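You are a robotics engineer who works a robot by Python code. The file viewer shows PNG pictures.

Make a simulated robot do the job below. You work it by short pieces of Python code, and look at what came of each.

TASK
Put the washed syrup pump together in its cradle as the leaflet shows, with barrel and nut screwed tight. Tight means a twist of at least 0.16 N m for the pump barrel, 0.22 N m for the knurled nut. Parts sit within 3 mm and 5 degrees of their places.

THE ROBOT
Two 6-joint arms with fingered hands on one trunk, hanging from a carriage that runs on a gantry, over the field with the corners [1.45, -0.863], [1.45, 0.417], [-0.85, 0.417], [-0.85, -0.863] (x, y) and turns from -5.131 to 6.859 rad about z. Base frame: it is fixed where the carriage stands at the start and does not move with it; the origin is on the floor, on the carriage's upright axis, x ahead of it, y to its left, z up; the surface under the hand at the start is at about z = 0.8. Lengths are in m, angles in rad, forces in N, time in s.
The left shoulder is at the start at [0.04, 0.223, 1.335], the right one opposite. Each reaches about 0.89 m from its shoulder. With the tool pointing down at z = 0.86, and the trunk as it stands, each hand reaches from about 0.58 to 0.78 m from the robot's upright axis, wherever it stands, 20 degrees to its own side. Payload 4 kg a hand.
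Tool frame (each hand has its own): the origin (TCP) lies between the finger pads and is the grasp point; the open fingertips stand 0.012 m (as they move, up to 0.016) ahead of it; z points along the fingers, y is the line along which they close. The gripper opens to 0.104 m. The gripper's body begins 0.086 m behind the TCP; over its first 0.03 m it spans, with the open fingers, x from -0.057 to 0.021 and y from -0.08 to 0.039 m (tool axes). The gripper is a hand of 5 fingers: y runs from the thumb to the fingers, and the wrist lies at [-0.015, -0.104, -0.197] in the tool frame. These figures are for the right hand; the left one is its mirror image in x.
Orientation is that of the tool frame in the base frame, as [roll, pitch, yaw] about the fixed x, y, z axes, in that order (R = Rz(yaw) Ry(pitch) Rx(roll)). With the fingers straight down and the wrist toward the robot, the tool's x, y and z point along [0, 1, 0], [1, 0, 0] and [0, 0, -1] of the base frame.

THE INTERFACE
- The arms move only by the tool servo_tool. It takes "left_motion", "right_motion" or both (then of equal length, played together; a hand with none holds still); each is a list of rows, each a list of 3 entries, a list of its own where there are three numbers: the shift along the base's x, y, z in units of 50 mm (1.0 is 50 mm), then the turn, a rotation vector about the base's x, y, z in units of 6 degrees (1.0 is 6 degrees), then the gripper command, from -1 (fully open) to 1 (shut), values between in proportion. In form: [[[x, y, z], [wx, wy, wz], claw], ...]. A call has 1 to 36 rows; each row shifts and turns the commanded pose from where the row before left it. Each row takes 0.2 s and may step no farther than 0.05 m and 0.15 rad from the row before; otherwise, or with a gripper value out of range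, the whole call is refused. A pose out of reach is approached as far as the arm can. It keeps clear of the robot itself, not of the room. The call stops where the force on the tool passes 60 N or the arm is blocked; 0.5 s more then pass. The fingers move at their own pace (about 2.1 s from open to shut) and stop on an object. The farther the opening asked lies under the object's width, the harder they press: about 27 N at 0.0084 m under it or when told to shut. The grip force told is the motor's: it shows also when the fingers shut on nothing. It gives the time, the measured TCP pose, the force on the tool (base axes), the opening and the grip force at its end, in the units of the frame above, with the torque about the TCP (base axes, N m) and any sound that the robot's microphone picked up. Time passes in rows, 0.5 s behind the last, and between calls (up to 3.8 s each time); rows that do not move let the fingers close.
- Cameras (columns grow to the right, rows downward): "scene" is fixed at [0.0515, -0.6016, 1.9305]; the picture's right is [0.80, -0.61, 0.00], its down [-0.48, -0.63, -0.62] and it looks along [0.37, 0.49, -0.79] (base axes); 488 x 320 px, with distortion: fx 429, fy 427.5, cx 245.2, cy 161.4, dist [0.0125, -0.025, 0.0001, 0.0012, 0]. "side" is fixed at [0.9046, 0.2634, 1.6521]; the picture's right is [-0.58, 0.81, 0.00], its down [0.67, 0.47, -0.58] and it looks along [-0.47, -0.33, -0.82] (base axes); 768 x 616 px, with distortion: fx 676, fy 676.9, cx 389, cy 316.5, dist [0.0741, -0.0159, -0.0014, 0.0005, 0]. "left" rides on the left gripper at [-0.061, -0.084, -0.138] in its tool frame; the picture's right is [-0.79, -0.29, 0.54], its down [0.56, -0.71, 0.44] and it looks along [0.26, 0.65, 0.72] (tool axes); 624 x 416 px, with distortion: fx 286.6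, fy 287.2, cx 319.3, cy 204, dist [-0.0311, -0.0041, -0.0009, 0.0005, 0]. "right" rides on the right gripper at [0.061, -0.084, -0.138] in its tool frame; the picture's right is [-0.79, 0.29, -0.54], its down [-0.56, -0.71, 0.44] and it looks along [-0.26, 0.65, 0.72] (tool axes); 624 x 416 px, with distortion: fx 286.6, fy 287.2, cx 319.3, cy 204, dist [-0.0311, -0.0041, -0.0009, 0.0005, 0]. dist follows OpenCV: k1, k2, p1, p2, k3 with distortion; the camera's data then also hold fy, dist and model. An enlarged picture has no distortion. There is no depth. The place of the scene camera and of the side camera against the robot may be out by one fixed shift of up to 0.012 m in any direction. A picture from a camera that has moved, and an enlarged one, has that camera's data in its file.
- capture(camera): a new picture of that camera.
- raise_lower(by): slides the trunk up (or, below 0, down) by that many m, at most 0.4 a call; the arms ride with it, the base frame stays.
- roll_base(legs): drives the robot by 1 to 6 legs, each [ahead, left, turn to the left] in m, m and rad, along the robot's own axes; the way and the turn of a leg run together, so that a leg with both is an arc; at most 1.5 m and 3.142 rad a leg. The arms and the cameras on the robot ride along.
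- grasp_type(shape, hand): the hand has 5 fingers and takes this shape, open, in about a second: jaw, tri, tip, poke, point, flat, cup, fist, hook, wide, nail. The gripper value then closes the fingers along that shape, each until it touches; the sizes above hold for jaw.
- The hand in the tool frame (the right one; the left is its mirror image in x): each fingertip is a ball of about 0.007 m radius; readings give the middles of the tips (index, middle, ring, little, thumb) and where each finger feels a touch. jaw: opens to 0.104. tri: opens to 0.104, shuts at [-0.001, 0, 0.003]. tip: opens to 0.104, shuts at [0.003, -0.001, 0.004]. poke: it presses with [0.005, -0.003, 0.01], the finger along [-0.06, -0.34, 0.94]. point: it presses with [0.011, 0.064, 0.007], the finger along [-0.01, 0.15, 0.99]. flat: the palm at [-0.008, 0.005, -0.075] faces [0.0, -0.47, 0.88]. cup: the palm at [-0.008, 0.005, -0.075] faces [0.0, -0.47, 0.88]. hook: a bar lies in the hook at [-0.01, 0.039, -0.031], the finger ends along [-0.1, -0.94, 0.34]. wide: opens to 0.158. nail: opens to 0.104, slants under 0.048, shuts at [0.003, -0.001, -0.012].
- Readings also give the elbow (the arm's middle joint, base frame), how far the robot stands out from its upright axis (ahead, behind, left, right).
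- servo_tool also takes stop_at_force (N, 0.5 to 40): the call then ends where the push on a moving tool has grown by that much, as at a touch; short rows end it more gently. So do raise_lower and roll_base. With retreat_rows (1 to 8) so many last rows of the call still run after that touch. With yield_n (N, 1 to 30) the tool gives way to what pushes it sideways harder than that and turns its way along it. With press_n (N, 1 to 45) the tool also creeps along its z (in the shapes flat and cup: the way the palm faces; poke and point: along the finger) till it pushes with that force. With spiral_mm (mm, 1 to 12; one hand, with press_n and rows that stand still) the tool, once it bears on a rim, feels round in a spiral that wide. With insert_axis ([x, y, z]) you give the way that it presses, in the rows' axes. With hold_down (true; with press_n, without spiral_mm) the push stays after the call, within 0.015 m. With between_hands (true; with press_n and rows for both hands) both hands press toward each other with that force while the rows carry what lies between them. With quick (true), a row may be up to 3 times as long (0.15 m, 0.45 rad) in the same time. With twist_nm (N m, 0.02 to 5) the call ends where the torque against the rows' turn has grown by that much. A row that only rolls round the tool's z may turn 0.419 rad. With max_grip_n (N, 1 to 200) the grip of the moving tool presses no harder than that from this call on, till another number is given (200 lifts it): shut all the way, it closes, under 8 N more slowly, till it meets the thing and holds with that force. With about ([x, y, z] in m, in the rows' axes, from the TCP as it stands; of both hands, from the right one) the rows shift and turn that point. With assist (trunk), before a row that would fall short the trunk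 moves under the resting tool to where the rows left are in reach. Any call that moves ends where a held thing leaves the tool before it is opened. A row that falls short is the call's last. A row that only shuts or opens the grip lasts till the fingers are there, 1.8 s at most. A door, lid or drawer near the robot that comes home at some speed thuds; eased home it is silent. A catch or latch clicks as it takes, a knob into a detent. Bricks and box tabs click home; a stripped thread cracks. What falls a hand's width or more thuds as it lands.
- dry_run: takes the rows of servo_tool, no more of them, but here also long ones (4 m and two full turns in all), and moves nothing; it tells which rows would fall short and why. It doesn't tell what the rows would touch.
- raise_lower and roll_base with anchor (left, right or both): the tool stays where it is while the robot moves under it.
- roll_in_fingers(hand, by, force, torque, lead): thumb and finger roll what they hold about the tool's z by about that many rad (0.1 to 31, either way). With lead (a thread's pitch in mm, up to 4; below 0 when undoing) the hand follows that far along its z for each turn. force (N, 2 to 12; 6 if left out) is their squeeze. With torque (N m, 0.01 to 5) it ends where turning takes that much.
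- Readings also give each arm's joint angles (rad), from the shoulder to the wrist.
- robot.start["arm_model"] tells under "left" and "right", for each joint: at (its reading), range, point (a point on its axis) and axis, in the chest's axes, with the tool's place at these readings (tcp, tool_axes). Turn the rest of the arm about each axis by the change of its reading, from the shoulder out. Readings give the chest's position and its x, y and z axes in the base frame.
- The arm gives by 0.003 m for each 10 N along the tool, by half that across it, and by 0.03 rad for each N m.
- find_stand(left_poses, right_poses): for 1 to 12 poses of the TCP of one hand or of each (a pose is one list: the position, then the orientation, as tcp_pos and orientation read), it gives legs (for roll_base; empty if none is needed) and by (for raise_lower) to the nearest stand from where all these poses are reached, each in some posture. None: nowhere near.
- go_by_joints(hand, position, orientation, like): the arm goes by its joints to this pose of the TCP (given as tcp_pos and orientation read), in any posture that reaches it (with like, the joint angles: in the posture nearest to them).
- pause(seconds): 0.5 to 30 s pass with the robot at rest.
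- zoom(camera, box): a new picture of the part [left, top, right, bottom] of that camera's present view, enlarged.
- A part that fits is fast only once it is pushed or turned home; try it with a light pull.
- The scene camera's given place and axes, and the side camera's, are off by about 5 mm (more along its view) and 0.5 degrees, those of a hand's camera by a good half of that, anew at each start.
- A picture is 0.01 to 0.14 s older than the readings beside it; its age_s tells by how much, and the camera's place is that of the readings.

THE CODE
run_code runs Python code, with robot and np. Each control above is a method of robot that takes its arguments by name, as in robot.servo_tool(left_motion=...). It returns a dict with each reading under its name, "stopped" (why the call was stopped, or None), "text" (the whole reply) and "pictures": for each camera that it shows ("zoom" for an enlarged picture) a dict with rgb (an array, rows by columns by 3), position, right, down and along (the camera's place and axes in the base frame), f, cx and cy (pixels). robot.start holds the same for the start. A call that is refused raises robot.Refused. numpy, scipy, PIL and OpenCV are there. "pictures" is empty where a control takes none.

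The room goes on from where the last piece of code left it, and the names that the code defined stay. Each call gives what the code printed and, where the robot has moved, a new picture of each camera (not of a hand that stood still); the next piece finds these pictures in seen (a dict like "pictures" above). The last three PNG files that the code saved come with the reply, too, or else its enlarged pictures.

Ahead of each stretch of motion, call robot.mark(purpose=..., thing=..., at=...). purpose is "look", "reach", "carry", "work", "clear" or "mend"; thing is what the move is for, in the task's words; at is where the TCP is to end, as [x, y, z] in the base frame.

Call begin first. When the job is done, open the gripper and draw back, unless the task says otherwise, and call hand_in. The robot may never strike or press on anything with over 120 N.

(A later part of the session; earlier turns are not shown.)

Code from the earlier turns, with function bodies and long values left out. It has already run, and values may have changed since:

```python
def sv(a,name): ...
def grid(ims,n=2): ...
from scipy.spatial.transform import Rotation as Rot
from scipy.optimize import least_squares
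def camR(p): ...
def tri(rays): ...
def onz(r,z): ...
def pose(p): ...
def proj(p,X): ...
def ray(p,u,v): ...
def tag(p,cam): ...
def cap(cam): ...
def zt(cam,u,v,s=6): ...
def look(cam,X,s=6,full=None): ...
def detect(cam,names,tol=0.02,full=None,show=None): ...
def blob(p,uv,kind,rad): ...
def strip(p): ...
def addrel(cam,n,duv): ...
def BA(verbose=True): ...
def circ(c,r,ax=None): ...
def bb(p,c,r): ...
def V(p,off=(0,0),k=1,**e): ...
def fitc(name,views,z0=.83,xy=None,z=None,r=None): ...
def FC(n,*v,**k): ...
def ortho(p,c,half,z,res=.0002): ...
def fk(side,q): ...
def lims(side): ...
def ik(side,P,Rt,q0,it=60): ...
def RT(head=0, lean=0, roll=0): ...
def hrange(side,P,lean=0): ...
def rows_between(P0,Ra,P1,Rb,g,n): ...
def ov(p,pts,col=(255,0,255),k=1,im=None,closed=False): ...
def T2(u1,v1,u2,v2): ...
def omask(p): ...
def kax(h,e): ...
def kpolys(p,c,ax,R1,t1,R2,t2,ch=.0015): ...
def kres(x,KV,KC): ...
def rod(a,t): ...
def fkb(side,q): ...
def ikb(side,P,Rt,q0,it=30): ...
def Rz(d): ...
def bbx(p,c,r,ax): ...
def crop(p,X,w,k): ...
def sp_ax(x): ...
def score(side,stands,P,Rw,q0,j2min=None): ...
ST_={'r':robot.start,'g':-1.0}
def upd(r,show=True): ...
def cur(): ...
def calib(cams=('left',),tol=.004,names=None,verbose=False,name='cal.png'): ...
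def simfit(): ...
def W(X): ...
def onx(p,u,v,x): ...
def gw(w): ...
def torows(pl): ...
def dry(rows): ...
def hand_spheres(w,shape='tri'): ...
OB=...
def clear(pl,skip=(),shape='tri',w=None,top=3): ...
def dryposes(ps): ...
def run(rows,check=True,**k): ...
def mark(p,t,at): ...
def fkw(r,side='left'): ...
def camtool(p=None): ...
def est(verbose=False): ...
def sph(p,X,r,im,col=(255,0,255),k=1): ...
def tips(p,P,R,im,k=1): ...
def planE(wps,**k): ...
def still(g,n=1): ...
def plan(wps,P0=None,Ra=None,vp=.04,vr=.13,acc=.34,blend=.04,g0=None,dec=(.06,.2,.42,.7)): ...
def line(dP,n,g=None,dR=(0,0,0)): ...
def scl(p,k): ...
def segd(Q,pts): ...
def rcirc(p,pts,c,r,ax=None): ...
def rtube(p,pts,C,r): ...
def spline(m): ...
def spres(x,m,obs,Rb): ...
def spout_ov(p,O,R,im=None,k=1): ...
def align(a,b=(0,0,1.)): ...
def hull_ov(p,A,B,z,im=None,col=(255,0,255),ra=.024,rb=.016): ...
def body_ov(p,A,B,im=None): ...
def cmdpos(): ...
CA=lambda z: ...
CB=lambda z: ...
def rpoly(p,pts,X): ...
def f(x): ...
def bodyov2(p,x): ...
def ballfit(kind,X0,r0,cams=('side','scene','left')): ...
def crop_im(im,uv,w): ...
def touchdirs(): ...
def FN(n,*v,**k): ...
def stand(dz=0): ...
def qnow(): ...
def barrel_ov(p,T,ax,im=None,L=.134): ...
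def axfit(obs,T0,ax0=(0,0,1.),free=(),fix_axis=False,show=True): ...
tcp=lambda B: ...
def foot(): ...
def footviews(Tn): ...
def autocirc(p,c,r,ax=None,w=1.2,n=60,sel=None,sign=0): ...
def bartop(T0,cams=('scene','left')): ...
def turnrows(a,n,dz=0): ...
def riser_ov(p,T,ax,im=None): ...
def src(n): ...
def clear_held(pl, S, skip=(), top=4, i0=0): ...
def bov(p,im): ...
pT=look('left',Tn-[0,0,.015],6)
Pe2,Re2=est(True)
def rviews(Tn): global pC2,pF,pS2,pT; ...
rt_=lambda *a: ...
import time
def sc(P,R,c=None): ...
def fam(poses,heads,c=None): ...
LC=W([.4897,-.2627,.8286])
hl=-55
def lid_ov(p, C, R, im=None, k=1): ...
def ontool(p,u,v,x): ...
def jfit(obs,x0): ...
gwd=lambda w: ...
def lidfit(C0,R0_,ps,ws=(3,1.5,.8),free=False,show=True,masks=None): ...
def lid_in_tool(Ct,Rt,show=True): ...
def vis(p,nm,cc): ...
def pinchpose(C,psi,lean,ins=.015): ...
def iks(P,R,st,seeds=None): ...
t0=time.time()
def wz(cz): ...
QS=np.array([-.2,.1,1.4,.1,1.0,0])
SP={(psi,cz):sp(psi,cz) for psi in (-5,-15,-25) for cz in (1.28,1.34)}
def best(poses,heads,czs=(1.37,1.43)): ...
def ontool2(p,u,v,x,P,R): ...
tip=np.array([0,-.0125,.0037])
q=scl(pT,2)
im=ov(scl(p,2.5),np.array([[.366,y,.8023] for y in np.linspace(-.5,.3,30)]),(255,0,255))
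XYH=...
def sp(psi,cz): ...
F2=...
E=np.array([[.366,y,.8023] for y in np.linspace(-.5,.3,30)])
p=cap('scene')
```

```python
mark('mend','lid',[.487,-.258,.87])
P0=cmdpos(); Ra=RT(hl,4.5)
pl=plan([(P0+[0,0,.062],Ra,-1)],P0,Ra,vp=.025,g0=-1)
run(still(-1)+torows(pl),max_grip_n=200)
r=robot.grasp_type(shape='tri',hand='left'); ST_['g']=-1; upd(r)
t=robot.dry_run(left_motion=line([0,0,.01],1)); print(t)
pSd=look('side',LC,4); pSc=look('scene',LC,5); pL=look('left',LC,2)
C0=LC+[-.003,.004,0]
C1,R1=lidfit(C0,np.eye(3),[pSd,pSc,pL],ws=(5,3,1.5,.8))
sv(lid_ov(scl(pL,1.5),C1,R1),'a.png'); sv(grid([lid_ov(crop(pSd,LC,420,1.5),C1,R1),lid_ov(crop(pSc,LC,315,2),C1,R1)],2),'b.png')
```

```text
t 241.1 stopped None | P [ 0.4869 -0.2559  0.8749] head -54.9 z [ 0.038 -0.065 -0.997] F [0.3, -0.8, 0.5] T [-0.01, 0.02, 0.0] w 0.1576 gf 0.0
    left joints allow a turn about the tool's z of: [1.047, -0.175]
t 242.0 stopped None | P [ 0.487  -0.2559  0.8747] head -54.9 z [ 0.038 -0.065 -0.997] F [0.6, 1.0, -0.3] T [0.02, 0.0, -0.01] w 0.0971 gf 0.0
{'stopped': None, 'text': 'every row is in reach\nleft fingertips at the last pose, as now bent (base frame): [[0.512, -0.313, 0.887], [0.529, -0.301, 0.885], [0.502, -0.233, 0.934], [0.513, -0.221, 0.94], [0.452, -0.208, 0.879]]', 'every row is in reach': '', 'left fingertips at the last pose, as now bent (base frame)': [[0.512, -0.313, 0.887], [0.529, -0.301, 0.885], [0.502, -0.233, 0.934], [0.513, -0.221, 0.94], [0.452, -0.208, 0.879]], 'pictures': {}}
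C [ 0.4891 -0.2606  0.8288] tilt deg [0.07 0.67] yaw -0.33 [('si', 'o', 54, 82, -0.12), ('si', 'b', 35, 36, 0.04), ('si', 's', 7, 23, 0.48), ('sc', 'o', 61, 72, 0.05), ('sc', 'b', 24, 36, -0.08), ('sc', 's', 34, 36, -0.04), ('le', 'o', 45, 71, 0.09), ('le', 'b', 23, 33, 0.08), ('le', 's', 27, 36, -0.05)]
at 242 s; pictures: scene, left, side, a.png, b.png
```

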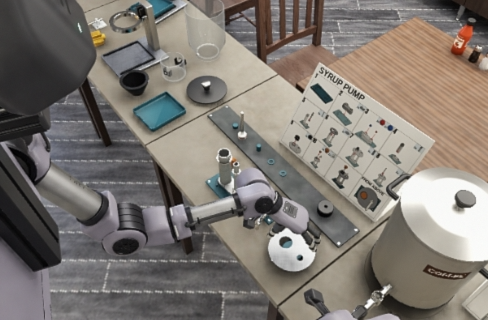

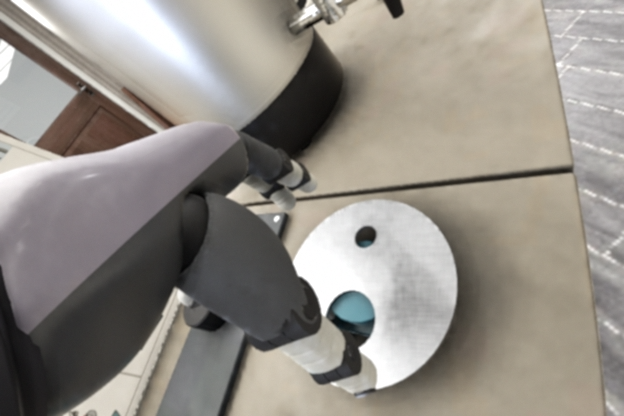

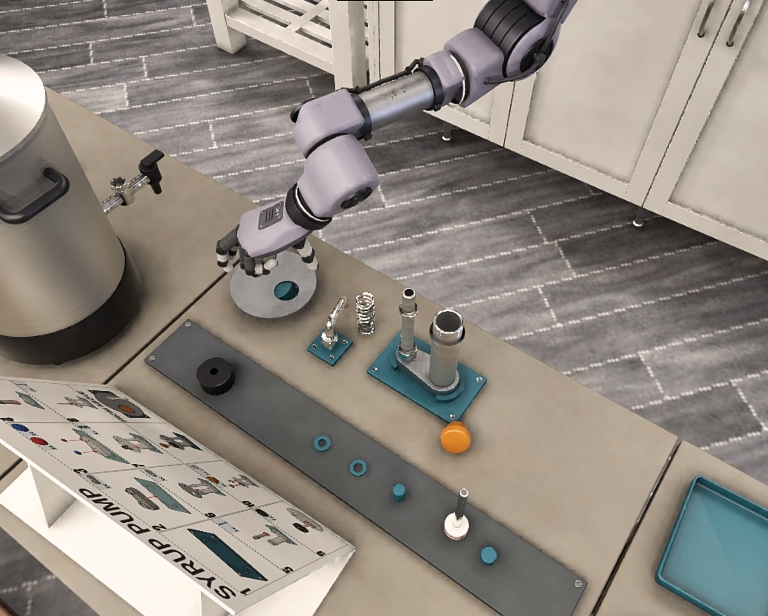

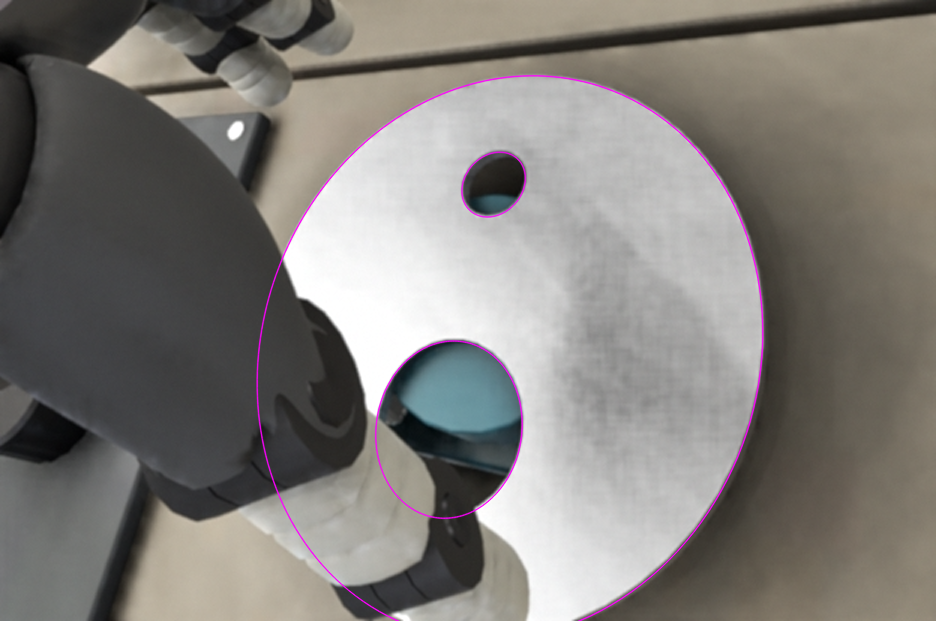

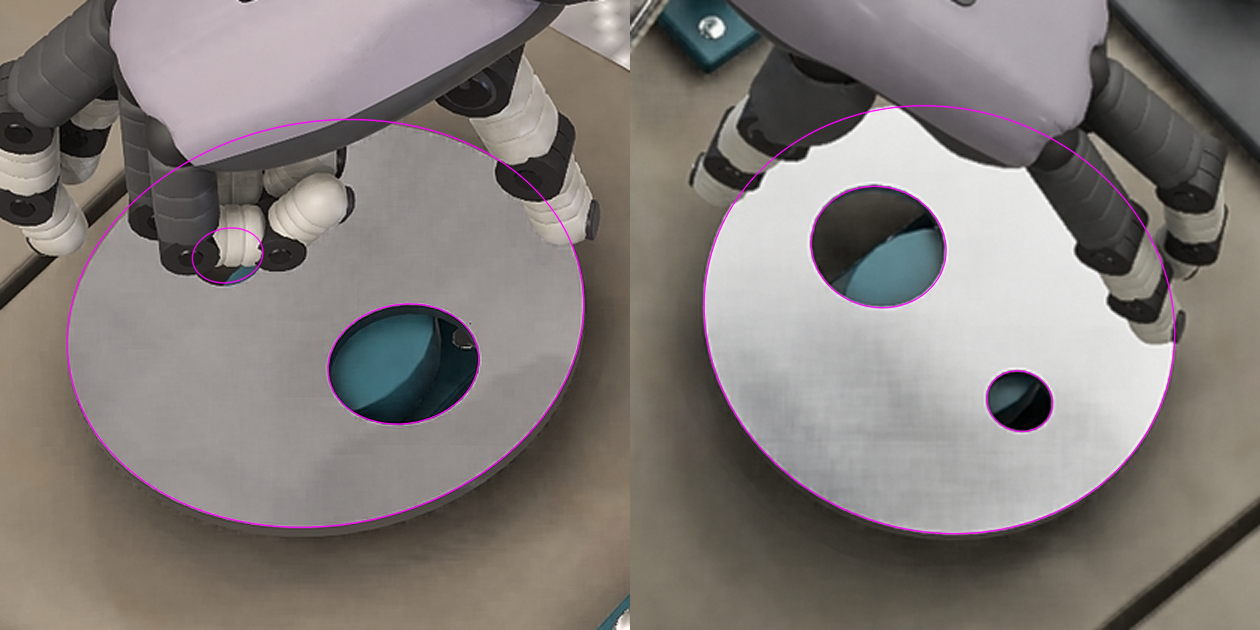

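```python
LC1,LR1=lidfit(C1,np.eye(3),[pSd,pSc],ws=(1.5,.8))
def hand_spheres(w,shape='tri'):
    t=w/.104; L=lambda a,b:np.array(a)*(1-t)+np.array(b)*t
    ch=[[([0,-31,-77],20),(L([0,-26,-56],[0,-40,-57]),13),(L([0,-18.5,-24],[0,-49,-25]),9),(L([0,-8,3],[0,-59.4,2]),7.5)],
        [([-12,33,-78],11),(L([-10,30,-30],[-12,44,-35]),10),(L([-8,18,-8],[-12,53,-11]),9),(L([-6,7,4],[-11.7,58,3.3]),7.5)],
        [([29,30,-78],11),([29,30,-31],10),([28,5,-29],9),([26,-6.5,-52],8)],[([47,19,-79],11),([46,20,-38],10),([44,1,-35],9),([41,-11,-56],8)],
        [([-61,-84,-138],24),([-30,-80,-160],10)],[([15,-62,-141],42),([15,-104,-197],48)],[([0,-31,-77],20),([10,-55,-116],25)]]
    ch.append([([10,37,-85],11),(L([10,42,-36],[10,63,-40]),10),(L([10,22,-11],[10,66,-10]),9),(L([10,7,4],[10.4,59,4]),7.5)] if shape!='tip' else [([10,37,-85],11),([10,36,-32],10),([10,9,-28],9),([10,-4,-50],8)])
    for x in(-6,18,42): ch.append([([x,20,-88],17),([x,-45,-128],24)])
    out=[]
    for c in ch:
        for (a,ra),(b,rb) in zip(c[:-1],c[1:]):
            for s in np.linspace(0,1,6): out.append(np.r_[np.array(a)*(1-s)+np.array(b)*s,ra*(1-s)+rb*s]/1000)
    return np.array(out)
OB['lid']=('c',.4885,-.2604,.066,.8243,.829); OB['nozzle']=('c',.457,-.149,.008,.83,.865); OB['tube']=('c',.488,-.139,.01,.84,.865)
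psi=-22; al=23; u=np.array([np.cos(np.radians(psi)),np.sin(np.radians(psi)),0]); Rp=RT(psi,90-al)
tipG=np.r_[(LC1-u*(.066-.018))[:2],.8023+.011]; PG=tipG-Rp@np.array([0,-.0155,.0038]); print('grasp TCP',PG)
print(clear([(PG,Rp,gw(.017))],top=6))
s0=stand(); dB=np.array([.02,-.083,-.087])
Ppre=PG-u*.04+[0,0,.012]
Pmid=Ppre-dB; print(Ppre,Pmid)
q0=qnow(); m,q1,_=score('left',[s0],Pmid,Rp,QS); q1=q1[0]; print(q0,q1,m)
def fkq(q,st):
    p,R,pts,_=fkb('left',np.atleast_2d(q)); Rb=Rz(st[2]); o=np.array([st[0],st[1],st[3]]); return p@Rb.T+o,Rb@R,pts@Rb.T+o
ts=np.linspace(0,1,11); Q=q0+(q1-q0)*ts[:,None]; Pp,Rr,_=fkq(Q,s0)
for t,p_,R_ in zip(ts,Pp,Rr): print(round(t,1),p_.round(3),R_[:,2].round(2),clear([(p_,R_,gw(.104-.087*t))],top=2))
```

```text
C [ 0.4893 -0.2603  0.8285] tilt deg [ 0.05 -0.04] yaw -0.08 [('si', 'o', 69, 84, -0.02), ('si', 'b', 36, 36, 0.07), ('si', 's', 19, 24, 0.12), ('sc', 'o', 56, 69, 0.07), ('sc', 'b', 36, 36, -0.02), ('sc', 's', 35, 36, 0.0)]
grasp TCP [ 0.4471 -0.2433  0.8291]
[('lid', np.float64(0.3), 0), ('table', np.float64(3.1), 0), ('nozzle', np.float64(27.7), 0), ('tube', np.float64(51.6), 0), ('spring', np.float64(64.6), 0), ('pegplate', np.float64(71.4), 0)]
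[ 0.41   -0.2283  0.8411] [ 0.39   -0.1453  0.9281]
[ 0.312 -0.129  1.3    0.332 -1.04  -0.719] [-0.2958 -0.0993  1.3442 -0.1643  0.7666  0.0491] [0.1415]
0.0 [ 0.486 -0.256  0.874] [ 0.04 -0.06 -1.  ] [('lid', np.float64(31.2), 0), ('nozzle', np.float64(44.3), 0)]
0.1 [ 0.494 -0.242  0.859] [ 0.12 -0.08 -0.99] [('lid', np.float64(13.4), 0), ('nozzle', np.float64(37.9), 0)]
0.2 [ 0.499 -0.226  0.85 ] [ 0.22 -0.09 -0.97] [('lid', np.float64(2.1), 0), ('table', np.float64(26.9), 0)]
0.3 [ 0.501 -0.21   0.846] [ 0.32 -0.1  -0.94] [('lid', np.float64(5.4), 0), ('nozzle', np.float64(17.6), 0)]
0.4 [ 0.5   -0.194  0.846] [ 0.42 -0.11 -0.9 ] [('nozzle', np.float64(5.4), 0), ('tube', np.float64(13.7), 0)]
0.5 [ 0.494 -0.18   0.852] [ 0.52 -0.12 -0.85] [('nozzle', np.float64(-2.9), 0), ('tube', np.float64(9.1), 0)]
0.6 [ 0.483 -0.168  0.861] [ 0.61 -0.15 -0.78] [('nozzle', np.float64(-8.7), 0), ('spring', np.float64(11.6), 0)]
0.7 [ 0.468 -0.158  0.874] [ 0.69 -0.18 -0.7 ] [('nozzle', np.float64(-8.6), 0), ('spring', np.float64(17.2), 0)]
0.8 [ 0.447 -0.152  0.89 ] [ 0.77 -0.22 -0.6 ] [('nozzle', np.float64(7.3), 0), ('spring', np.float64(28.9), 0)]
0.9 [ 0.421 -0.147  0.908] [ 0.82 -0.28 -0.5 ] [('nozzle', np.float64(35.7), 0), ('spring', np.float64(42.9), 0)]
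1.0 [ 0.39  -0.145  0.928] [ 0.85 -0.34 -0.39] [('nozzle', np.float64(71.4), 0), ('spring', np.float64(72.3), 0)]
at 242 s; pictures: none, as the robot has not moved
```

```python
def wristpath(q0,q1,Pfun,st,n,ease=True):
    # wrist joints go linearly, the first three keep the TCP on Pfun(t)
    out=[]; q=q0.copy()
    tt=np.linspace(0,1,n+1); tt=(.35*tt+.65*(3*tt**2-2*tt**3)) if ease else tt
    for t in tt:
        qw=q0[3:]+(q1[3:]-q0[3:])*t
        s=least_squares(lambda a: fkq(np.r_[a,qw],st)[0][0]-Pfun(t),q[:3]); q=np.r_[s.x,qw]
        p,R,_=fkq(q,st); out.append((t,p[0],R[0],q.copy()))
    return out
P0=cmdpos(); Ra=RT(hl,4.5)
Pa=fkq(q0,s0)[0][0]; ctrl=np.array([.455,-.235,.935])
bez=lambda t:(1-t)**2*Pa+2*t*(1-t)*ctrl+t*t*Pmid
wp=wristpath(q0,q1,bez,s0,14)
R00=wp[0][2]
pl=[]
for t,p_,R_,q in wp:
    fix=Rot.from_rotvec((1-t)*Rot.from_matrix(Ra@R00.T).as_rotvec()).as_matrix()
    pl.append((p_+(1-t)*(P0-Pa),fix@R_,gw(.104-.087*min(1,t*1.1))))
    print(round(t,2),p_.round(3),q.round(2),clear([pl[-1]],top=2))
rows=torows(pl); print(max(np.linalg.norm(r_[1]) for r_ in rows)*np.radians(6)); print(dry(rows))
```

```text
0.0 [ 0.486 -0.256  0.874] [ 0.31 -0.13  1.3   0.33 -1.04 -0.72] [('lid', np.float64(32.3), 0), ('nozzle', np.float64(44.6), 0)]
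0.03 [ 0.484 -0.255  0.878] [ 0.26 -0.14  1.37  0.31 -0.98 -0.69] [('lid', np.float64(33.3), 0), ('nozzle', np.float64(46.9), 0)]
0.09 [ 0.48  -0.252  0.884] [ 0.18 -0.16  1.45  0.29 -0.88 -0.65] [('lid', np.float64(35.3), 0), ('nozzle', np.float64(50.2), 0)]
0.15 [ 0.476 -0.248  0.891] [ 0.11 -0.18  1.52  0.26 -0.77 -0.6 ] [('lid', np.float64(38.3), 0), ('nozzle', np.float64(54.1), 0)]
0.23 [ 0.47  -0.243  0.898] [ 0.03 -0.2   1.57  0.22 -0.63 -0.54] [('lid', np.float64(42.4), 0), ('nozzle', np.float64(57.8), 0)]
0.31 [ 0.463 -0.236  0.906] [-0.04 -0.23  1.61  0.18 -0.47 -0.48] [('lid', np.float64(47.6), 0), ('nozzle', np.float64(60.6), 0)]
0.41 [ 0.455 -0.228  0.912] [-0.1  -0.26  1.62  0.13 -0.31 -0.41] [('lid', np.float64(53.6), 0), ('nozzle', np.float64(62.0), 0)]
0.5 [ 0.446 -0.218  0.918] [-0.16 -0.27  1.62  0.08 -0.14 -0.33] [('lid', np.float64(60.3), 0), ('nozzle', np.float64(62.0), 0)]
0.59 [ 0.437 -0.207  0.922] [-0.21 -0.28  1.6   0.04  0.03 -0.26] [('nozzle', np.float64(60.9), 0), ('lid', np.float64(67.8), 0)]
0.69 [ 0.428 -0.195  0.926] [-0.24 -0.27  1.56 -0.01  0.2  -0.19] [('nozzle', np.float64(59.9), 0), ('lid', np.float64(76.0), 0)]
0.77 [ 0.418 -0.183  0.928] [-0.27 -0.24  1.52 -0.05  0.35 -0.13] [('nozzle', np.float64(60.1), 0), ('spring', np.float64(77.7), 0)]
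0.85 [ 0.409 -0.171  0.929] [-0.28 -0.2   1.47 -0.09  0.49 -0.07] [('nozzle', np.float64(61.9), 0), ('spring', np.float64(75.6), 0)]
0.91 [ 0.401 -0.16   0.929] [-0.29 -0.16  1.42 -0.12  0.61 -0.02] [('nozzle', np.float64(65.3), 0), ('spring', np.float64(73.4), 0)]
0.97 [ 0.394 -0.151  0.928] [-0.29 -0.13  1.37 -0.15  0.7   0.02] [('nozzle', np.float64(68.5), 0), ('spring', np.float64(72.4), 0)]
1.0 [ 0.39  -0.145  0.928] [-0.3  -0.1   1.34 -0.16  0.77  0.05] [('nozzle', np.float64(71.4), 0), ('spring', np.float64(72.3), 0)]
0.142094332796688
left hand would fall short: row 5, 6, 7, 8 (row 5: the arm would meet the robot's body; short by 0.012 m and 0.14 rad; another posture of the arm reaches the last pose; with assist the robot looks for a place from which the rows are in reach)
at 242 s; pictures: scene, side
```

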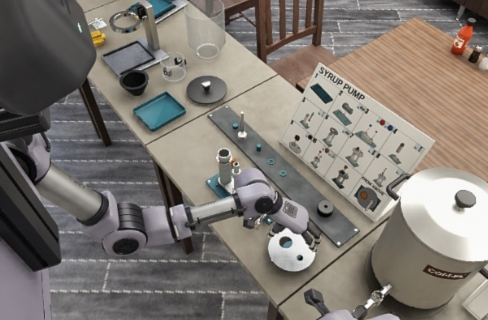

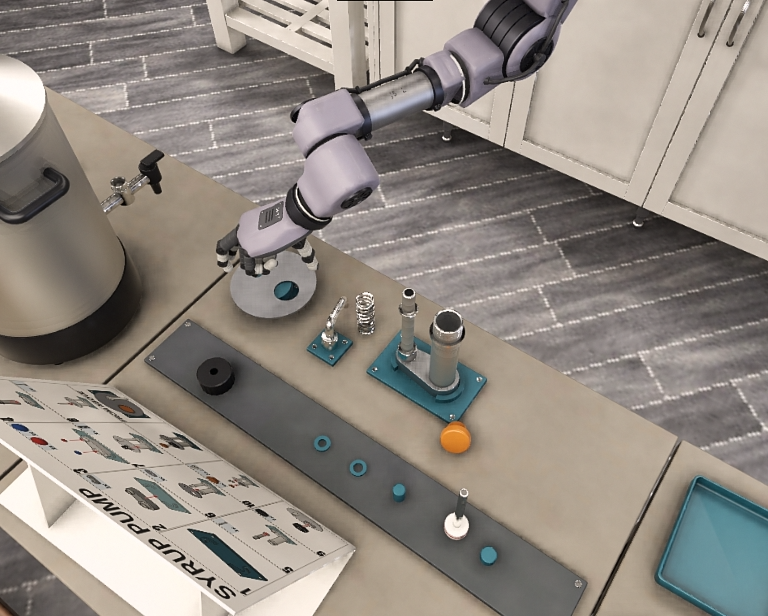

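```python
for ctrl in (np.array([.50,-.17,.95]),np.array([.49,-.15,.96])):
    wp=wristpath(q0,q1,bez,s0,14); R00=wp[0][2]; pl=[]
    for t,p_,R_,q in wp:
        fix=Rot.from_rotvec((1-t)*Rot.from_matrix(Ra@R00.T).as_rotvec()).as_matrix()
        pl.append((p_+(1-t)*(P0-Pa),fix@R_,gw(.104-.087*min(1,t*1.1))))
    rows=torows(pl); print(np.array([w_[3][1] for w_ in wp]).round(2),clear(pl,top=4)); print(max(np.linalg.norm(r_[1]) for r_ in rows)*np.radians(6)); print(dry(rows))
```

```text
[-0.13 -0.13 -0.14 -0.14 -0.15 -0.16 -0.18 -0.18 -0.19 -0.18 -0.17 -0.15 -0.13 -0.11 -0.1 ] [('lid', np.float64(32.3), 0), ('nozzle', np.float64(32.7), 5), ('tube', np.float64(49.9), 6), ('spring', np.float64(54.0), 9)]
0.13761636749794368
left hand would fall short: row 9, 10, 11, 12, 13, 14 (row 9: the arm can't take that pose from this posture; short by 0.004 m and 0.017 rad; another posture of the arm reaches the last pose; with assist the robot looks for a place from which the rows are in reach)
[-0.13 -0.13 -0.13 -0.14 -0.15 -0.16 -0.17 -0.17 -0.18 -0.17 -0.16 -0.14 -0.12 -0.11 -0.1 ] [('nozzle', np.float64(30.3), 5), ('lid', np.float64(32.3), 0), ('tube', np.float64(48.8), 5), ('spring', np.float64(50.8), 8)]
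0.13820152997178142
left hand would fall short: row 9, 10, 11, 12, 13, 14 (row 9: the arm can't take that pose from this posture; short by 0.003 m and 0.017 rad; another posture of the arm reaches the last pose; with assist the robot looks for a place from which the rows are in reach)
at 242 s; pictures: scene, side
```

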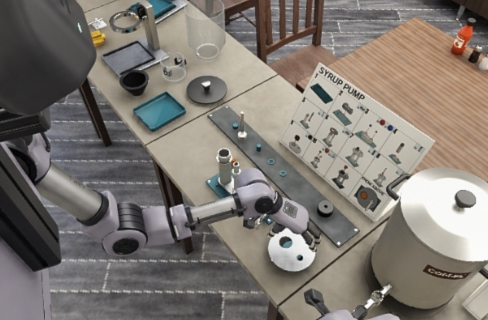

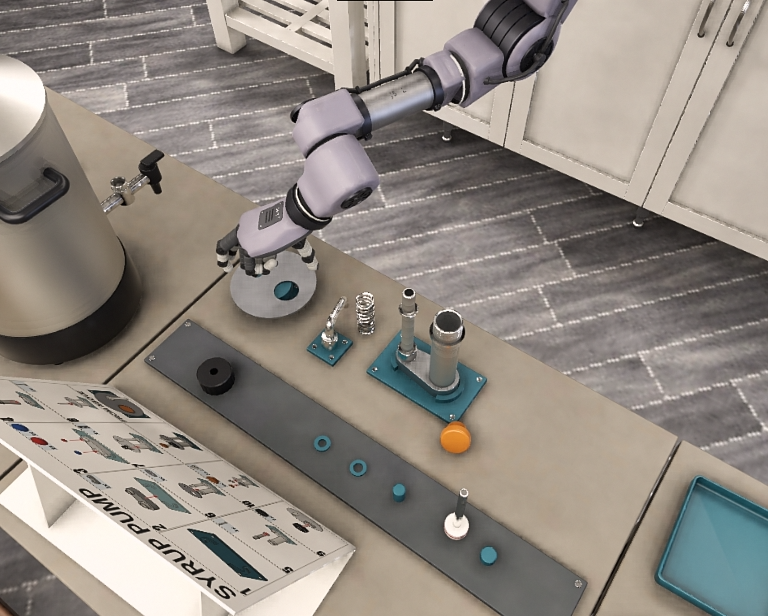

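```python
ctrl=np.array([.485,-.165,.965])
wp=wristpath(q0,q1,bez,s0,14); R00=wp[0][2]; pl=[]
for t,p_,R_,q in wp:
    fix=Rot.from_rotvec((1-t)*Rot.from_matrix(Ra@R00.T).as_rotvec()).as_matrix()
    pl.append((p_+(1-t)*(P0-Pa),fix@R_,-1))
k=6; print(wp[k][3].round(2),pl[k][0])
plA=plan([(pl[k][0]+[0,0,.004],pl[k][1],gw(.017))],P0,Ra,vp=.016,vr=.1,g0=-1)
print(len(plA)-1,clear(plA),dry(torows(plA)))
Q=wp[k][3]+(q1-wp[k][3])*ts[:,None]; Pp,Rr,_=fkq(Q,s0)
print(Pp.round(3)[::2],clear([(p_,R_,gw(.03)) for p_,R_ in zip(Pp,Rr)]))
def rpy(R): return Rot.from_matrix(R).as_euler('xyz').tolist()
def q7(q): q=list(map(float,q)); return q[:2]+[0.]+q[2:]
print(rpy(Rp),q7(q1), rpy(cur()[1]))
```

```text
[-0.11 -0.18  1.67  0.13 -0.31 -0.41] [ 0.4697 -0.1942  0.9275]
12 [('lid', np.float64(32.3), 0), ('nozzle', np.float64(43.7), 4), ('table', np.float64(58.7), 0)] every row is in reach
[[ 0.47  -0.194  0.927]
 [ 0.467 -0.176  0.921]
 [ 0.458 -0.162  0.919]
 [ 0.443 -0.153  0.92 ]
 [ 0.42  -0.147  0.923]
 [ 0.39  -0.145  0.928]] [('nozzle', np.float64(28.6), 4), ('spring', np.float64(38.3), 5), ('tube', np.float64(43.4), 4)]
[1.9722220547535925, 2.220446049250313e-16, 1.1868238913561442] [-0.295753352715632, -0.09926260760384346, 0.0, 1.3441860537288635, -0.16425776321054086, 0.7665766186000906, 0.04905400492439014] [3.066, 0.006000000000000005, 0.6120000000000001]
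at 242 s; pictures: scene, side
```

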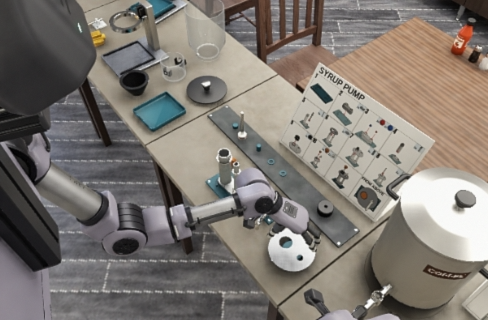

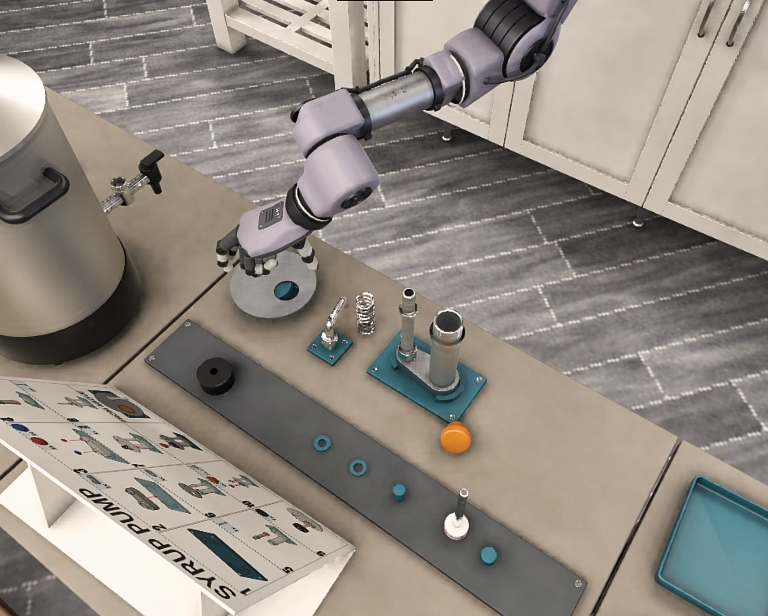

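```python
mark('reach','lid',PG)
plA=plan([(pl[k][0]+[0,0,.004],pl[k][1],gw(.017))],P0,Ra,vp=.022,vr=.12,g0=-1)
run(torows(plA))
r=robot.go_by_joints(hand='left',position=Pmid.tolist(),orientation=rpy(Rp),like=q7(q1)); upd(r); print(r['left_joint angles'],r['left_fingertips'])
```

```text
t 244.6 stopped None | P [ 0.4712 -0.196   0.9316] head -27.3 z [ 0.55  -0.187 -0.814] F [0.2, -0.9, -0.2] T [0.03, 0.02, 0.02] w 0.0178 gf 0.1
    left joints allow a turn about the tool's z of: [2.793, 0.0]
t 246.6 stopped None | P [ 0.3906 -0.1449  0.9274] head -22.0 z [ 0.856 -0.34  -0.39 ] F [-0.1, -0.2, -1.0] T [0.05, 0.01, -0.02] w 0.0177 gf 0.2
[-0.298, -0.101, 0.0, 1.346, -0.164, 0.768, 0.047] [[-0.0066, 0.0153, 0.0037], [0.0108, 0.0157, 0.004], [0.0257, -0.0065, -0.0546], [0.0411, -0.0105, -0.0626], [0.0001, -0.0166, 0.0031]]
at 247 s; pictures: scene, left, side
```

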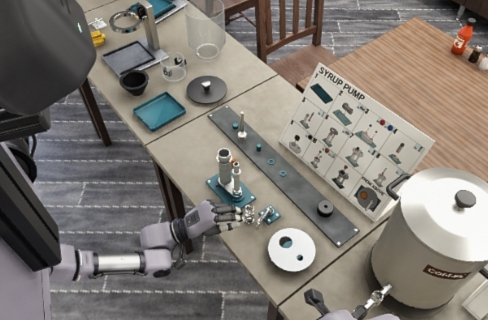

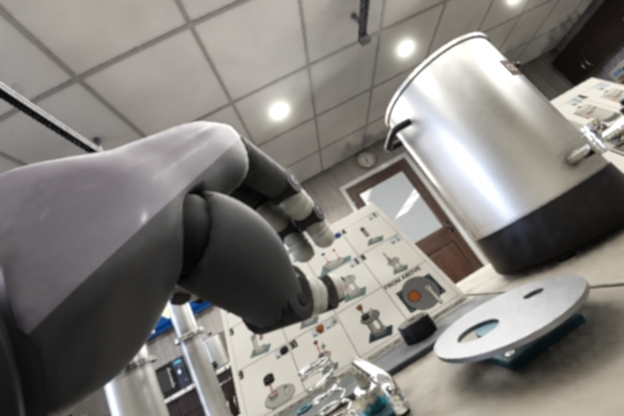

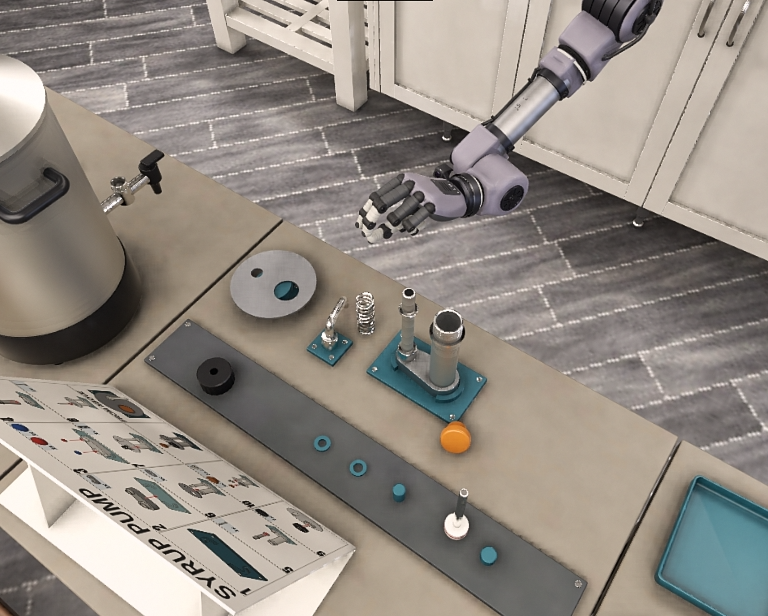

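```python
pU=look('left',LC1-[.02,0,.015],3); sv(scl(pU,1.5)['rgb'],'a.png')
h=np.radians(stand()[2]); leg=[float(dB[0]*np.cos(h)+dB[1]*np.sin(h)),float(-dB[0]*np.sin(h)+dB[1]*np.cos(h)),0.]
r=robot.roll_base(legs=[leg]); upd(r); print(stand())
dz=float(Ppre[2]-cur()[0][2]); print(dz)
r=robot.raise_lower(by=dz); upd(r); print(stand(), r['right_tcp_pos'])
pU2=look('left',LC1-[.04,-.015,.012],3); sv(scl(pU2,2)['rgb'],'b.png')
Pe,Re=est(True); X=Pe+[.01,0,-.01]
sv(grid([crop(look('scene',X,5),X,300,2)['rgb'],crop(look('side',X,5),X,400,1.5)['rgb']],2),'c.png')
```

```text
t 247.9 stopped None | P [ 0.4109 -0.2261  0.9284] head -22.0 z [ 0.854 -0.342 -0.391] F [0.2, -0.1, 0.3] T [0.03, -0.04, -0.02] w 0.0177 gf 0.1
[-0.0782, -0.2889, np.float64(-18.293630149146423), 1.4214]
-0.08734739648322787
t 249.5 stopped None | P [ 0.4111 -0.2266  0.8411] head -22.0 z [ 0.855 -0.343 -0.39 ] F [-0.6, -0.6, 0.0] T [-0.01, -0.01, 0.02] w 0.0177 gf 0.0
[-0.0794, -0.2882, np.float64(-18.293630149146423), 1.3339] [0.3613, -0.662, 1.0715]
read [ 0.4111 -0.2266  0.8411] fk [ 0.4099 -0.2269  0.8399] cam [ 0.4096 -0.2278  0.8394]
at 250 s; pictures: scene, right, left, side, a.png, b.png, c.png
```

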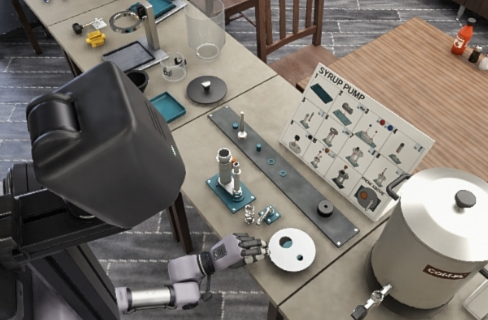

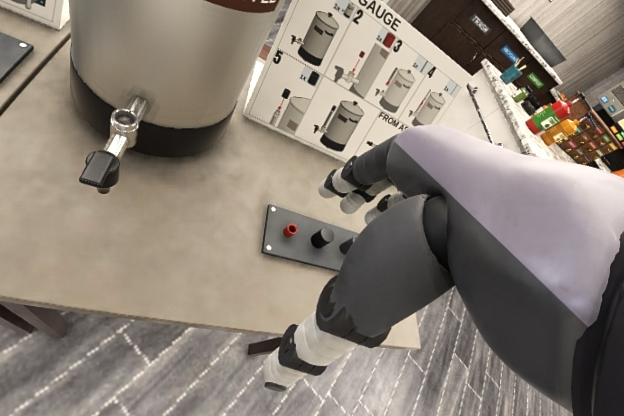

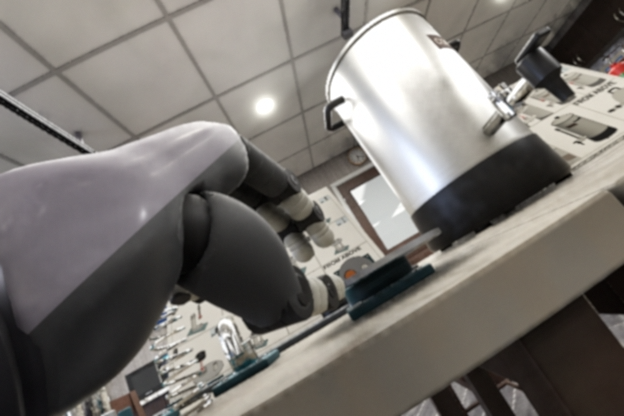

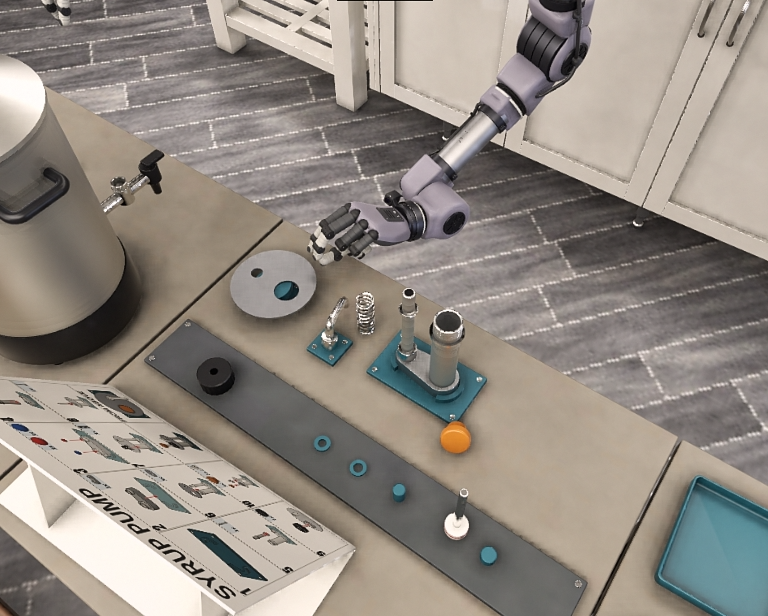

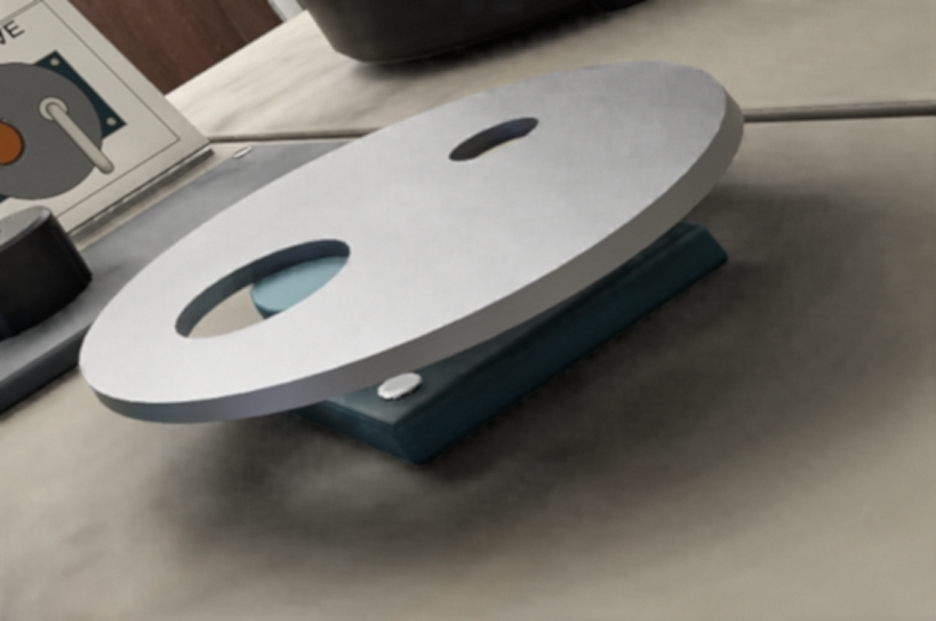

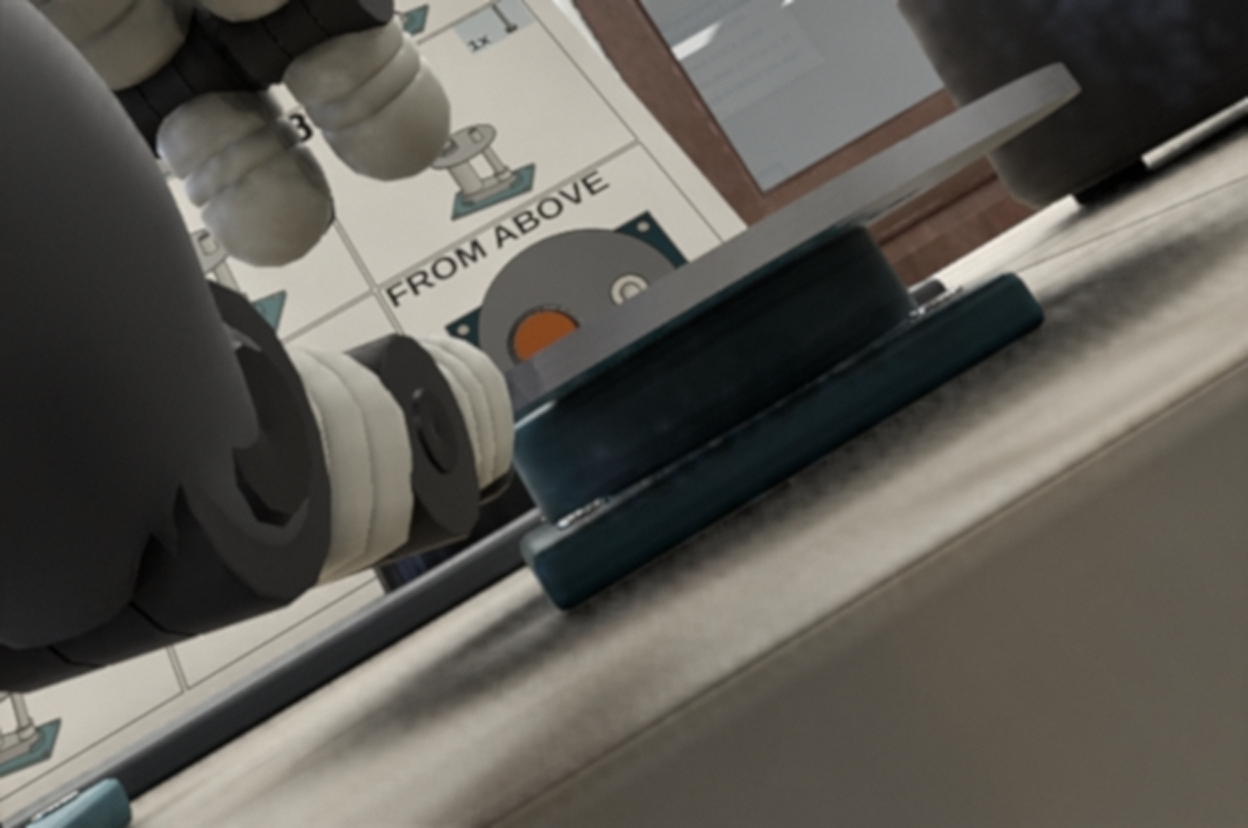

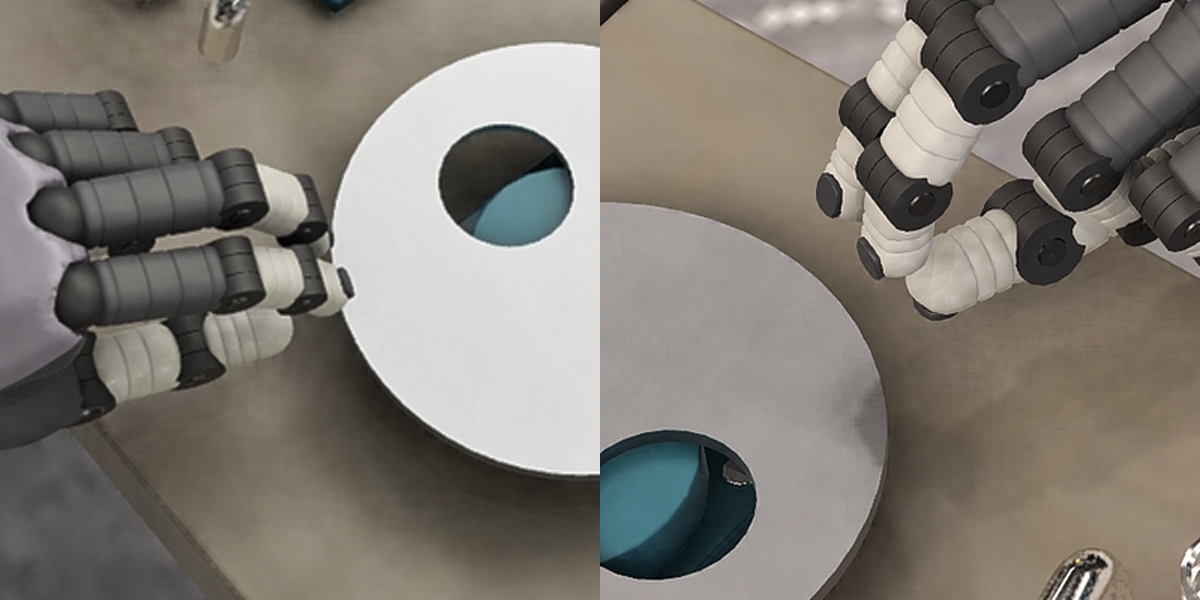

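```python
a_=scl(pU,1.5); b_=scl(pU2,2)
for nm,ua,ub in (('near top',(400,430),(523,538)),('near bot',(420,463),(567,609)),('right top',(700,224),(1012,273)),('right bot',(728,260),(1043,320))):
    print(nm,tri([ray(a_,*ua),ray(b_,*ub)]),onz(ray(a_,*ua),.8103 if 'top' in nm else .8023))
im=b_['rgb'].copy()
im=lid_ov(b_,LC1,np.eye(3),im); im=ov(b_,circ(LC1-[0,0,.004],.066),(0,255,0),1,im,True)
for T_ in ST_['r']['left_fingertips']: im=sph(b_,Pe+Re@T_,.007,im,(255,255,0))
im=ov(b_,circ([LC[0],LC[1],.8245],.03),(0,255,255),1,im,True)
sv(im,'b.png'); print(cmdpos(),PG)
```

```text
near top (array([ 0.4491, -0.2275,  0.8097]), [np.float64(0.33), np.float64(0.33)]) [ 0.4471 -0.2265  0.8103]
near bot (array([ 0.4557, -0.2288,  0.8007]), [np.float64(0.64), np.float64(0.64)]) [ 0.4532 -0.2283  0.8023]
right top (array([ 0.4557, -0.2976,  0.8075]), [np.float64(0.51), np.float64(0.51)]) [ 0.4494 -0.294   0.8103]
right bot (array([ 0.4555, -0.2974,  0.8009]), [np.float64(0.4), np.float64(0.4)]) [ 0.4528 -0.2959  0.8023]
[ 0.411  -0.2269  0.8407] [ 0.4471 -0.2433  0.8291]
at 250 s; pictures: scene, side, b.png
```

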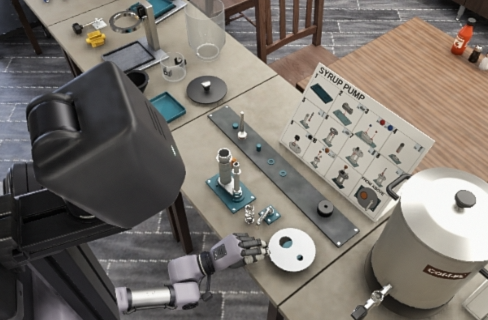

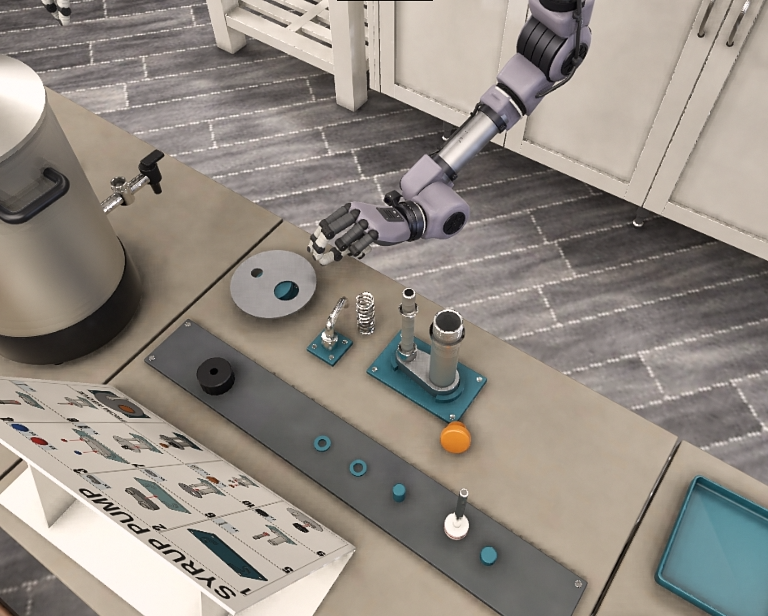

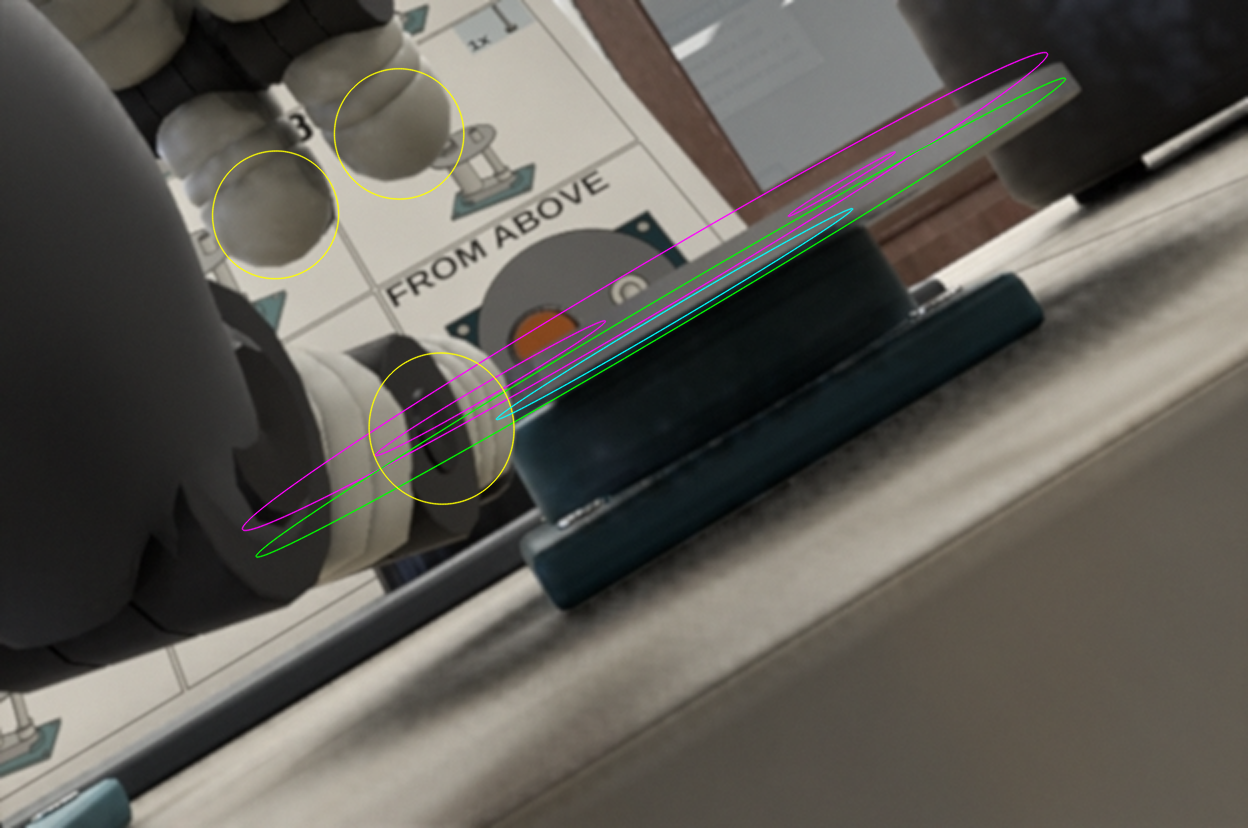

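```python
P0=cmdpos()
pl=plan([(PG-u*.031+[0,0,0],Rp),(PG,Rp)],P0,Rp,vp=.005,blend=.005,acc=.5,dec=(.4,.8))
print(len(pl)-1,clear(pl,top=3))
run(torows(pl),stop_at_force=3)
Pe,Re=est(True); X=Pe+[.01,0,-.01]
pU3=scl(look('left',Pe+[0,0,-.005],3),1.5); sv(pU3['rgb'],'b.png')
sv(grid([crop(look('scene',X,5),X,300,2)['rgb'],crop(look('side',X,5),X,400,1.5)['rgb']],2),'c.png')
```

```text
11 [('lid', np.float64(0.3), 11), ('table', np.float64(3.1), 5), ('nozzle', np.float64(27.7), 11)]
t 252.2 stopped None | P [ 0.4484 -0.2419  0.8302] head -22.1 z [ 0.854 -0.343 -0.391] F [-1.1, -1.6, 0.2] T [0.0, 0.02, -0.01] w 0.0177 gf 0.1
    left joints allow a turn about the tool's z of: [2.967, -0.349]
read [ 0.4484 -0.2419  0.8302] fk [ 0.4469 -0.2427  0.8273] cam [ 0.4473 -0.2435  0.829 ]
at 252 s; pictures: scene, left, side, b.png, c.png
```

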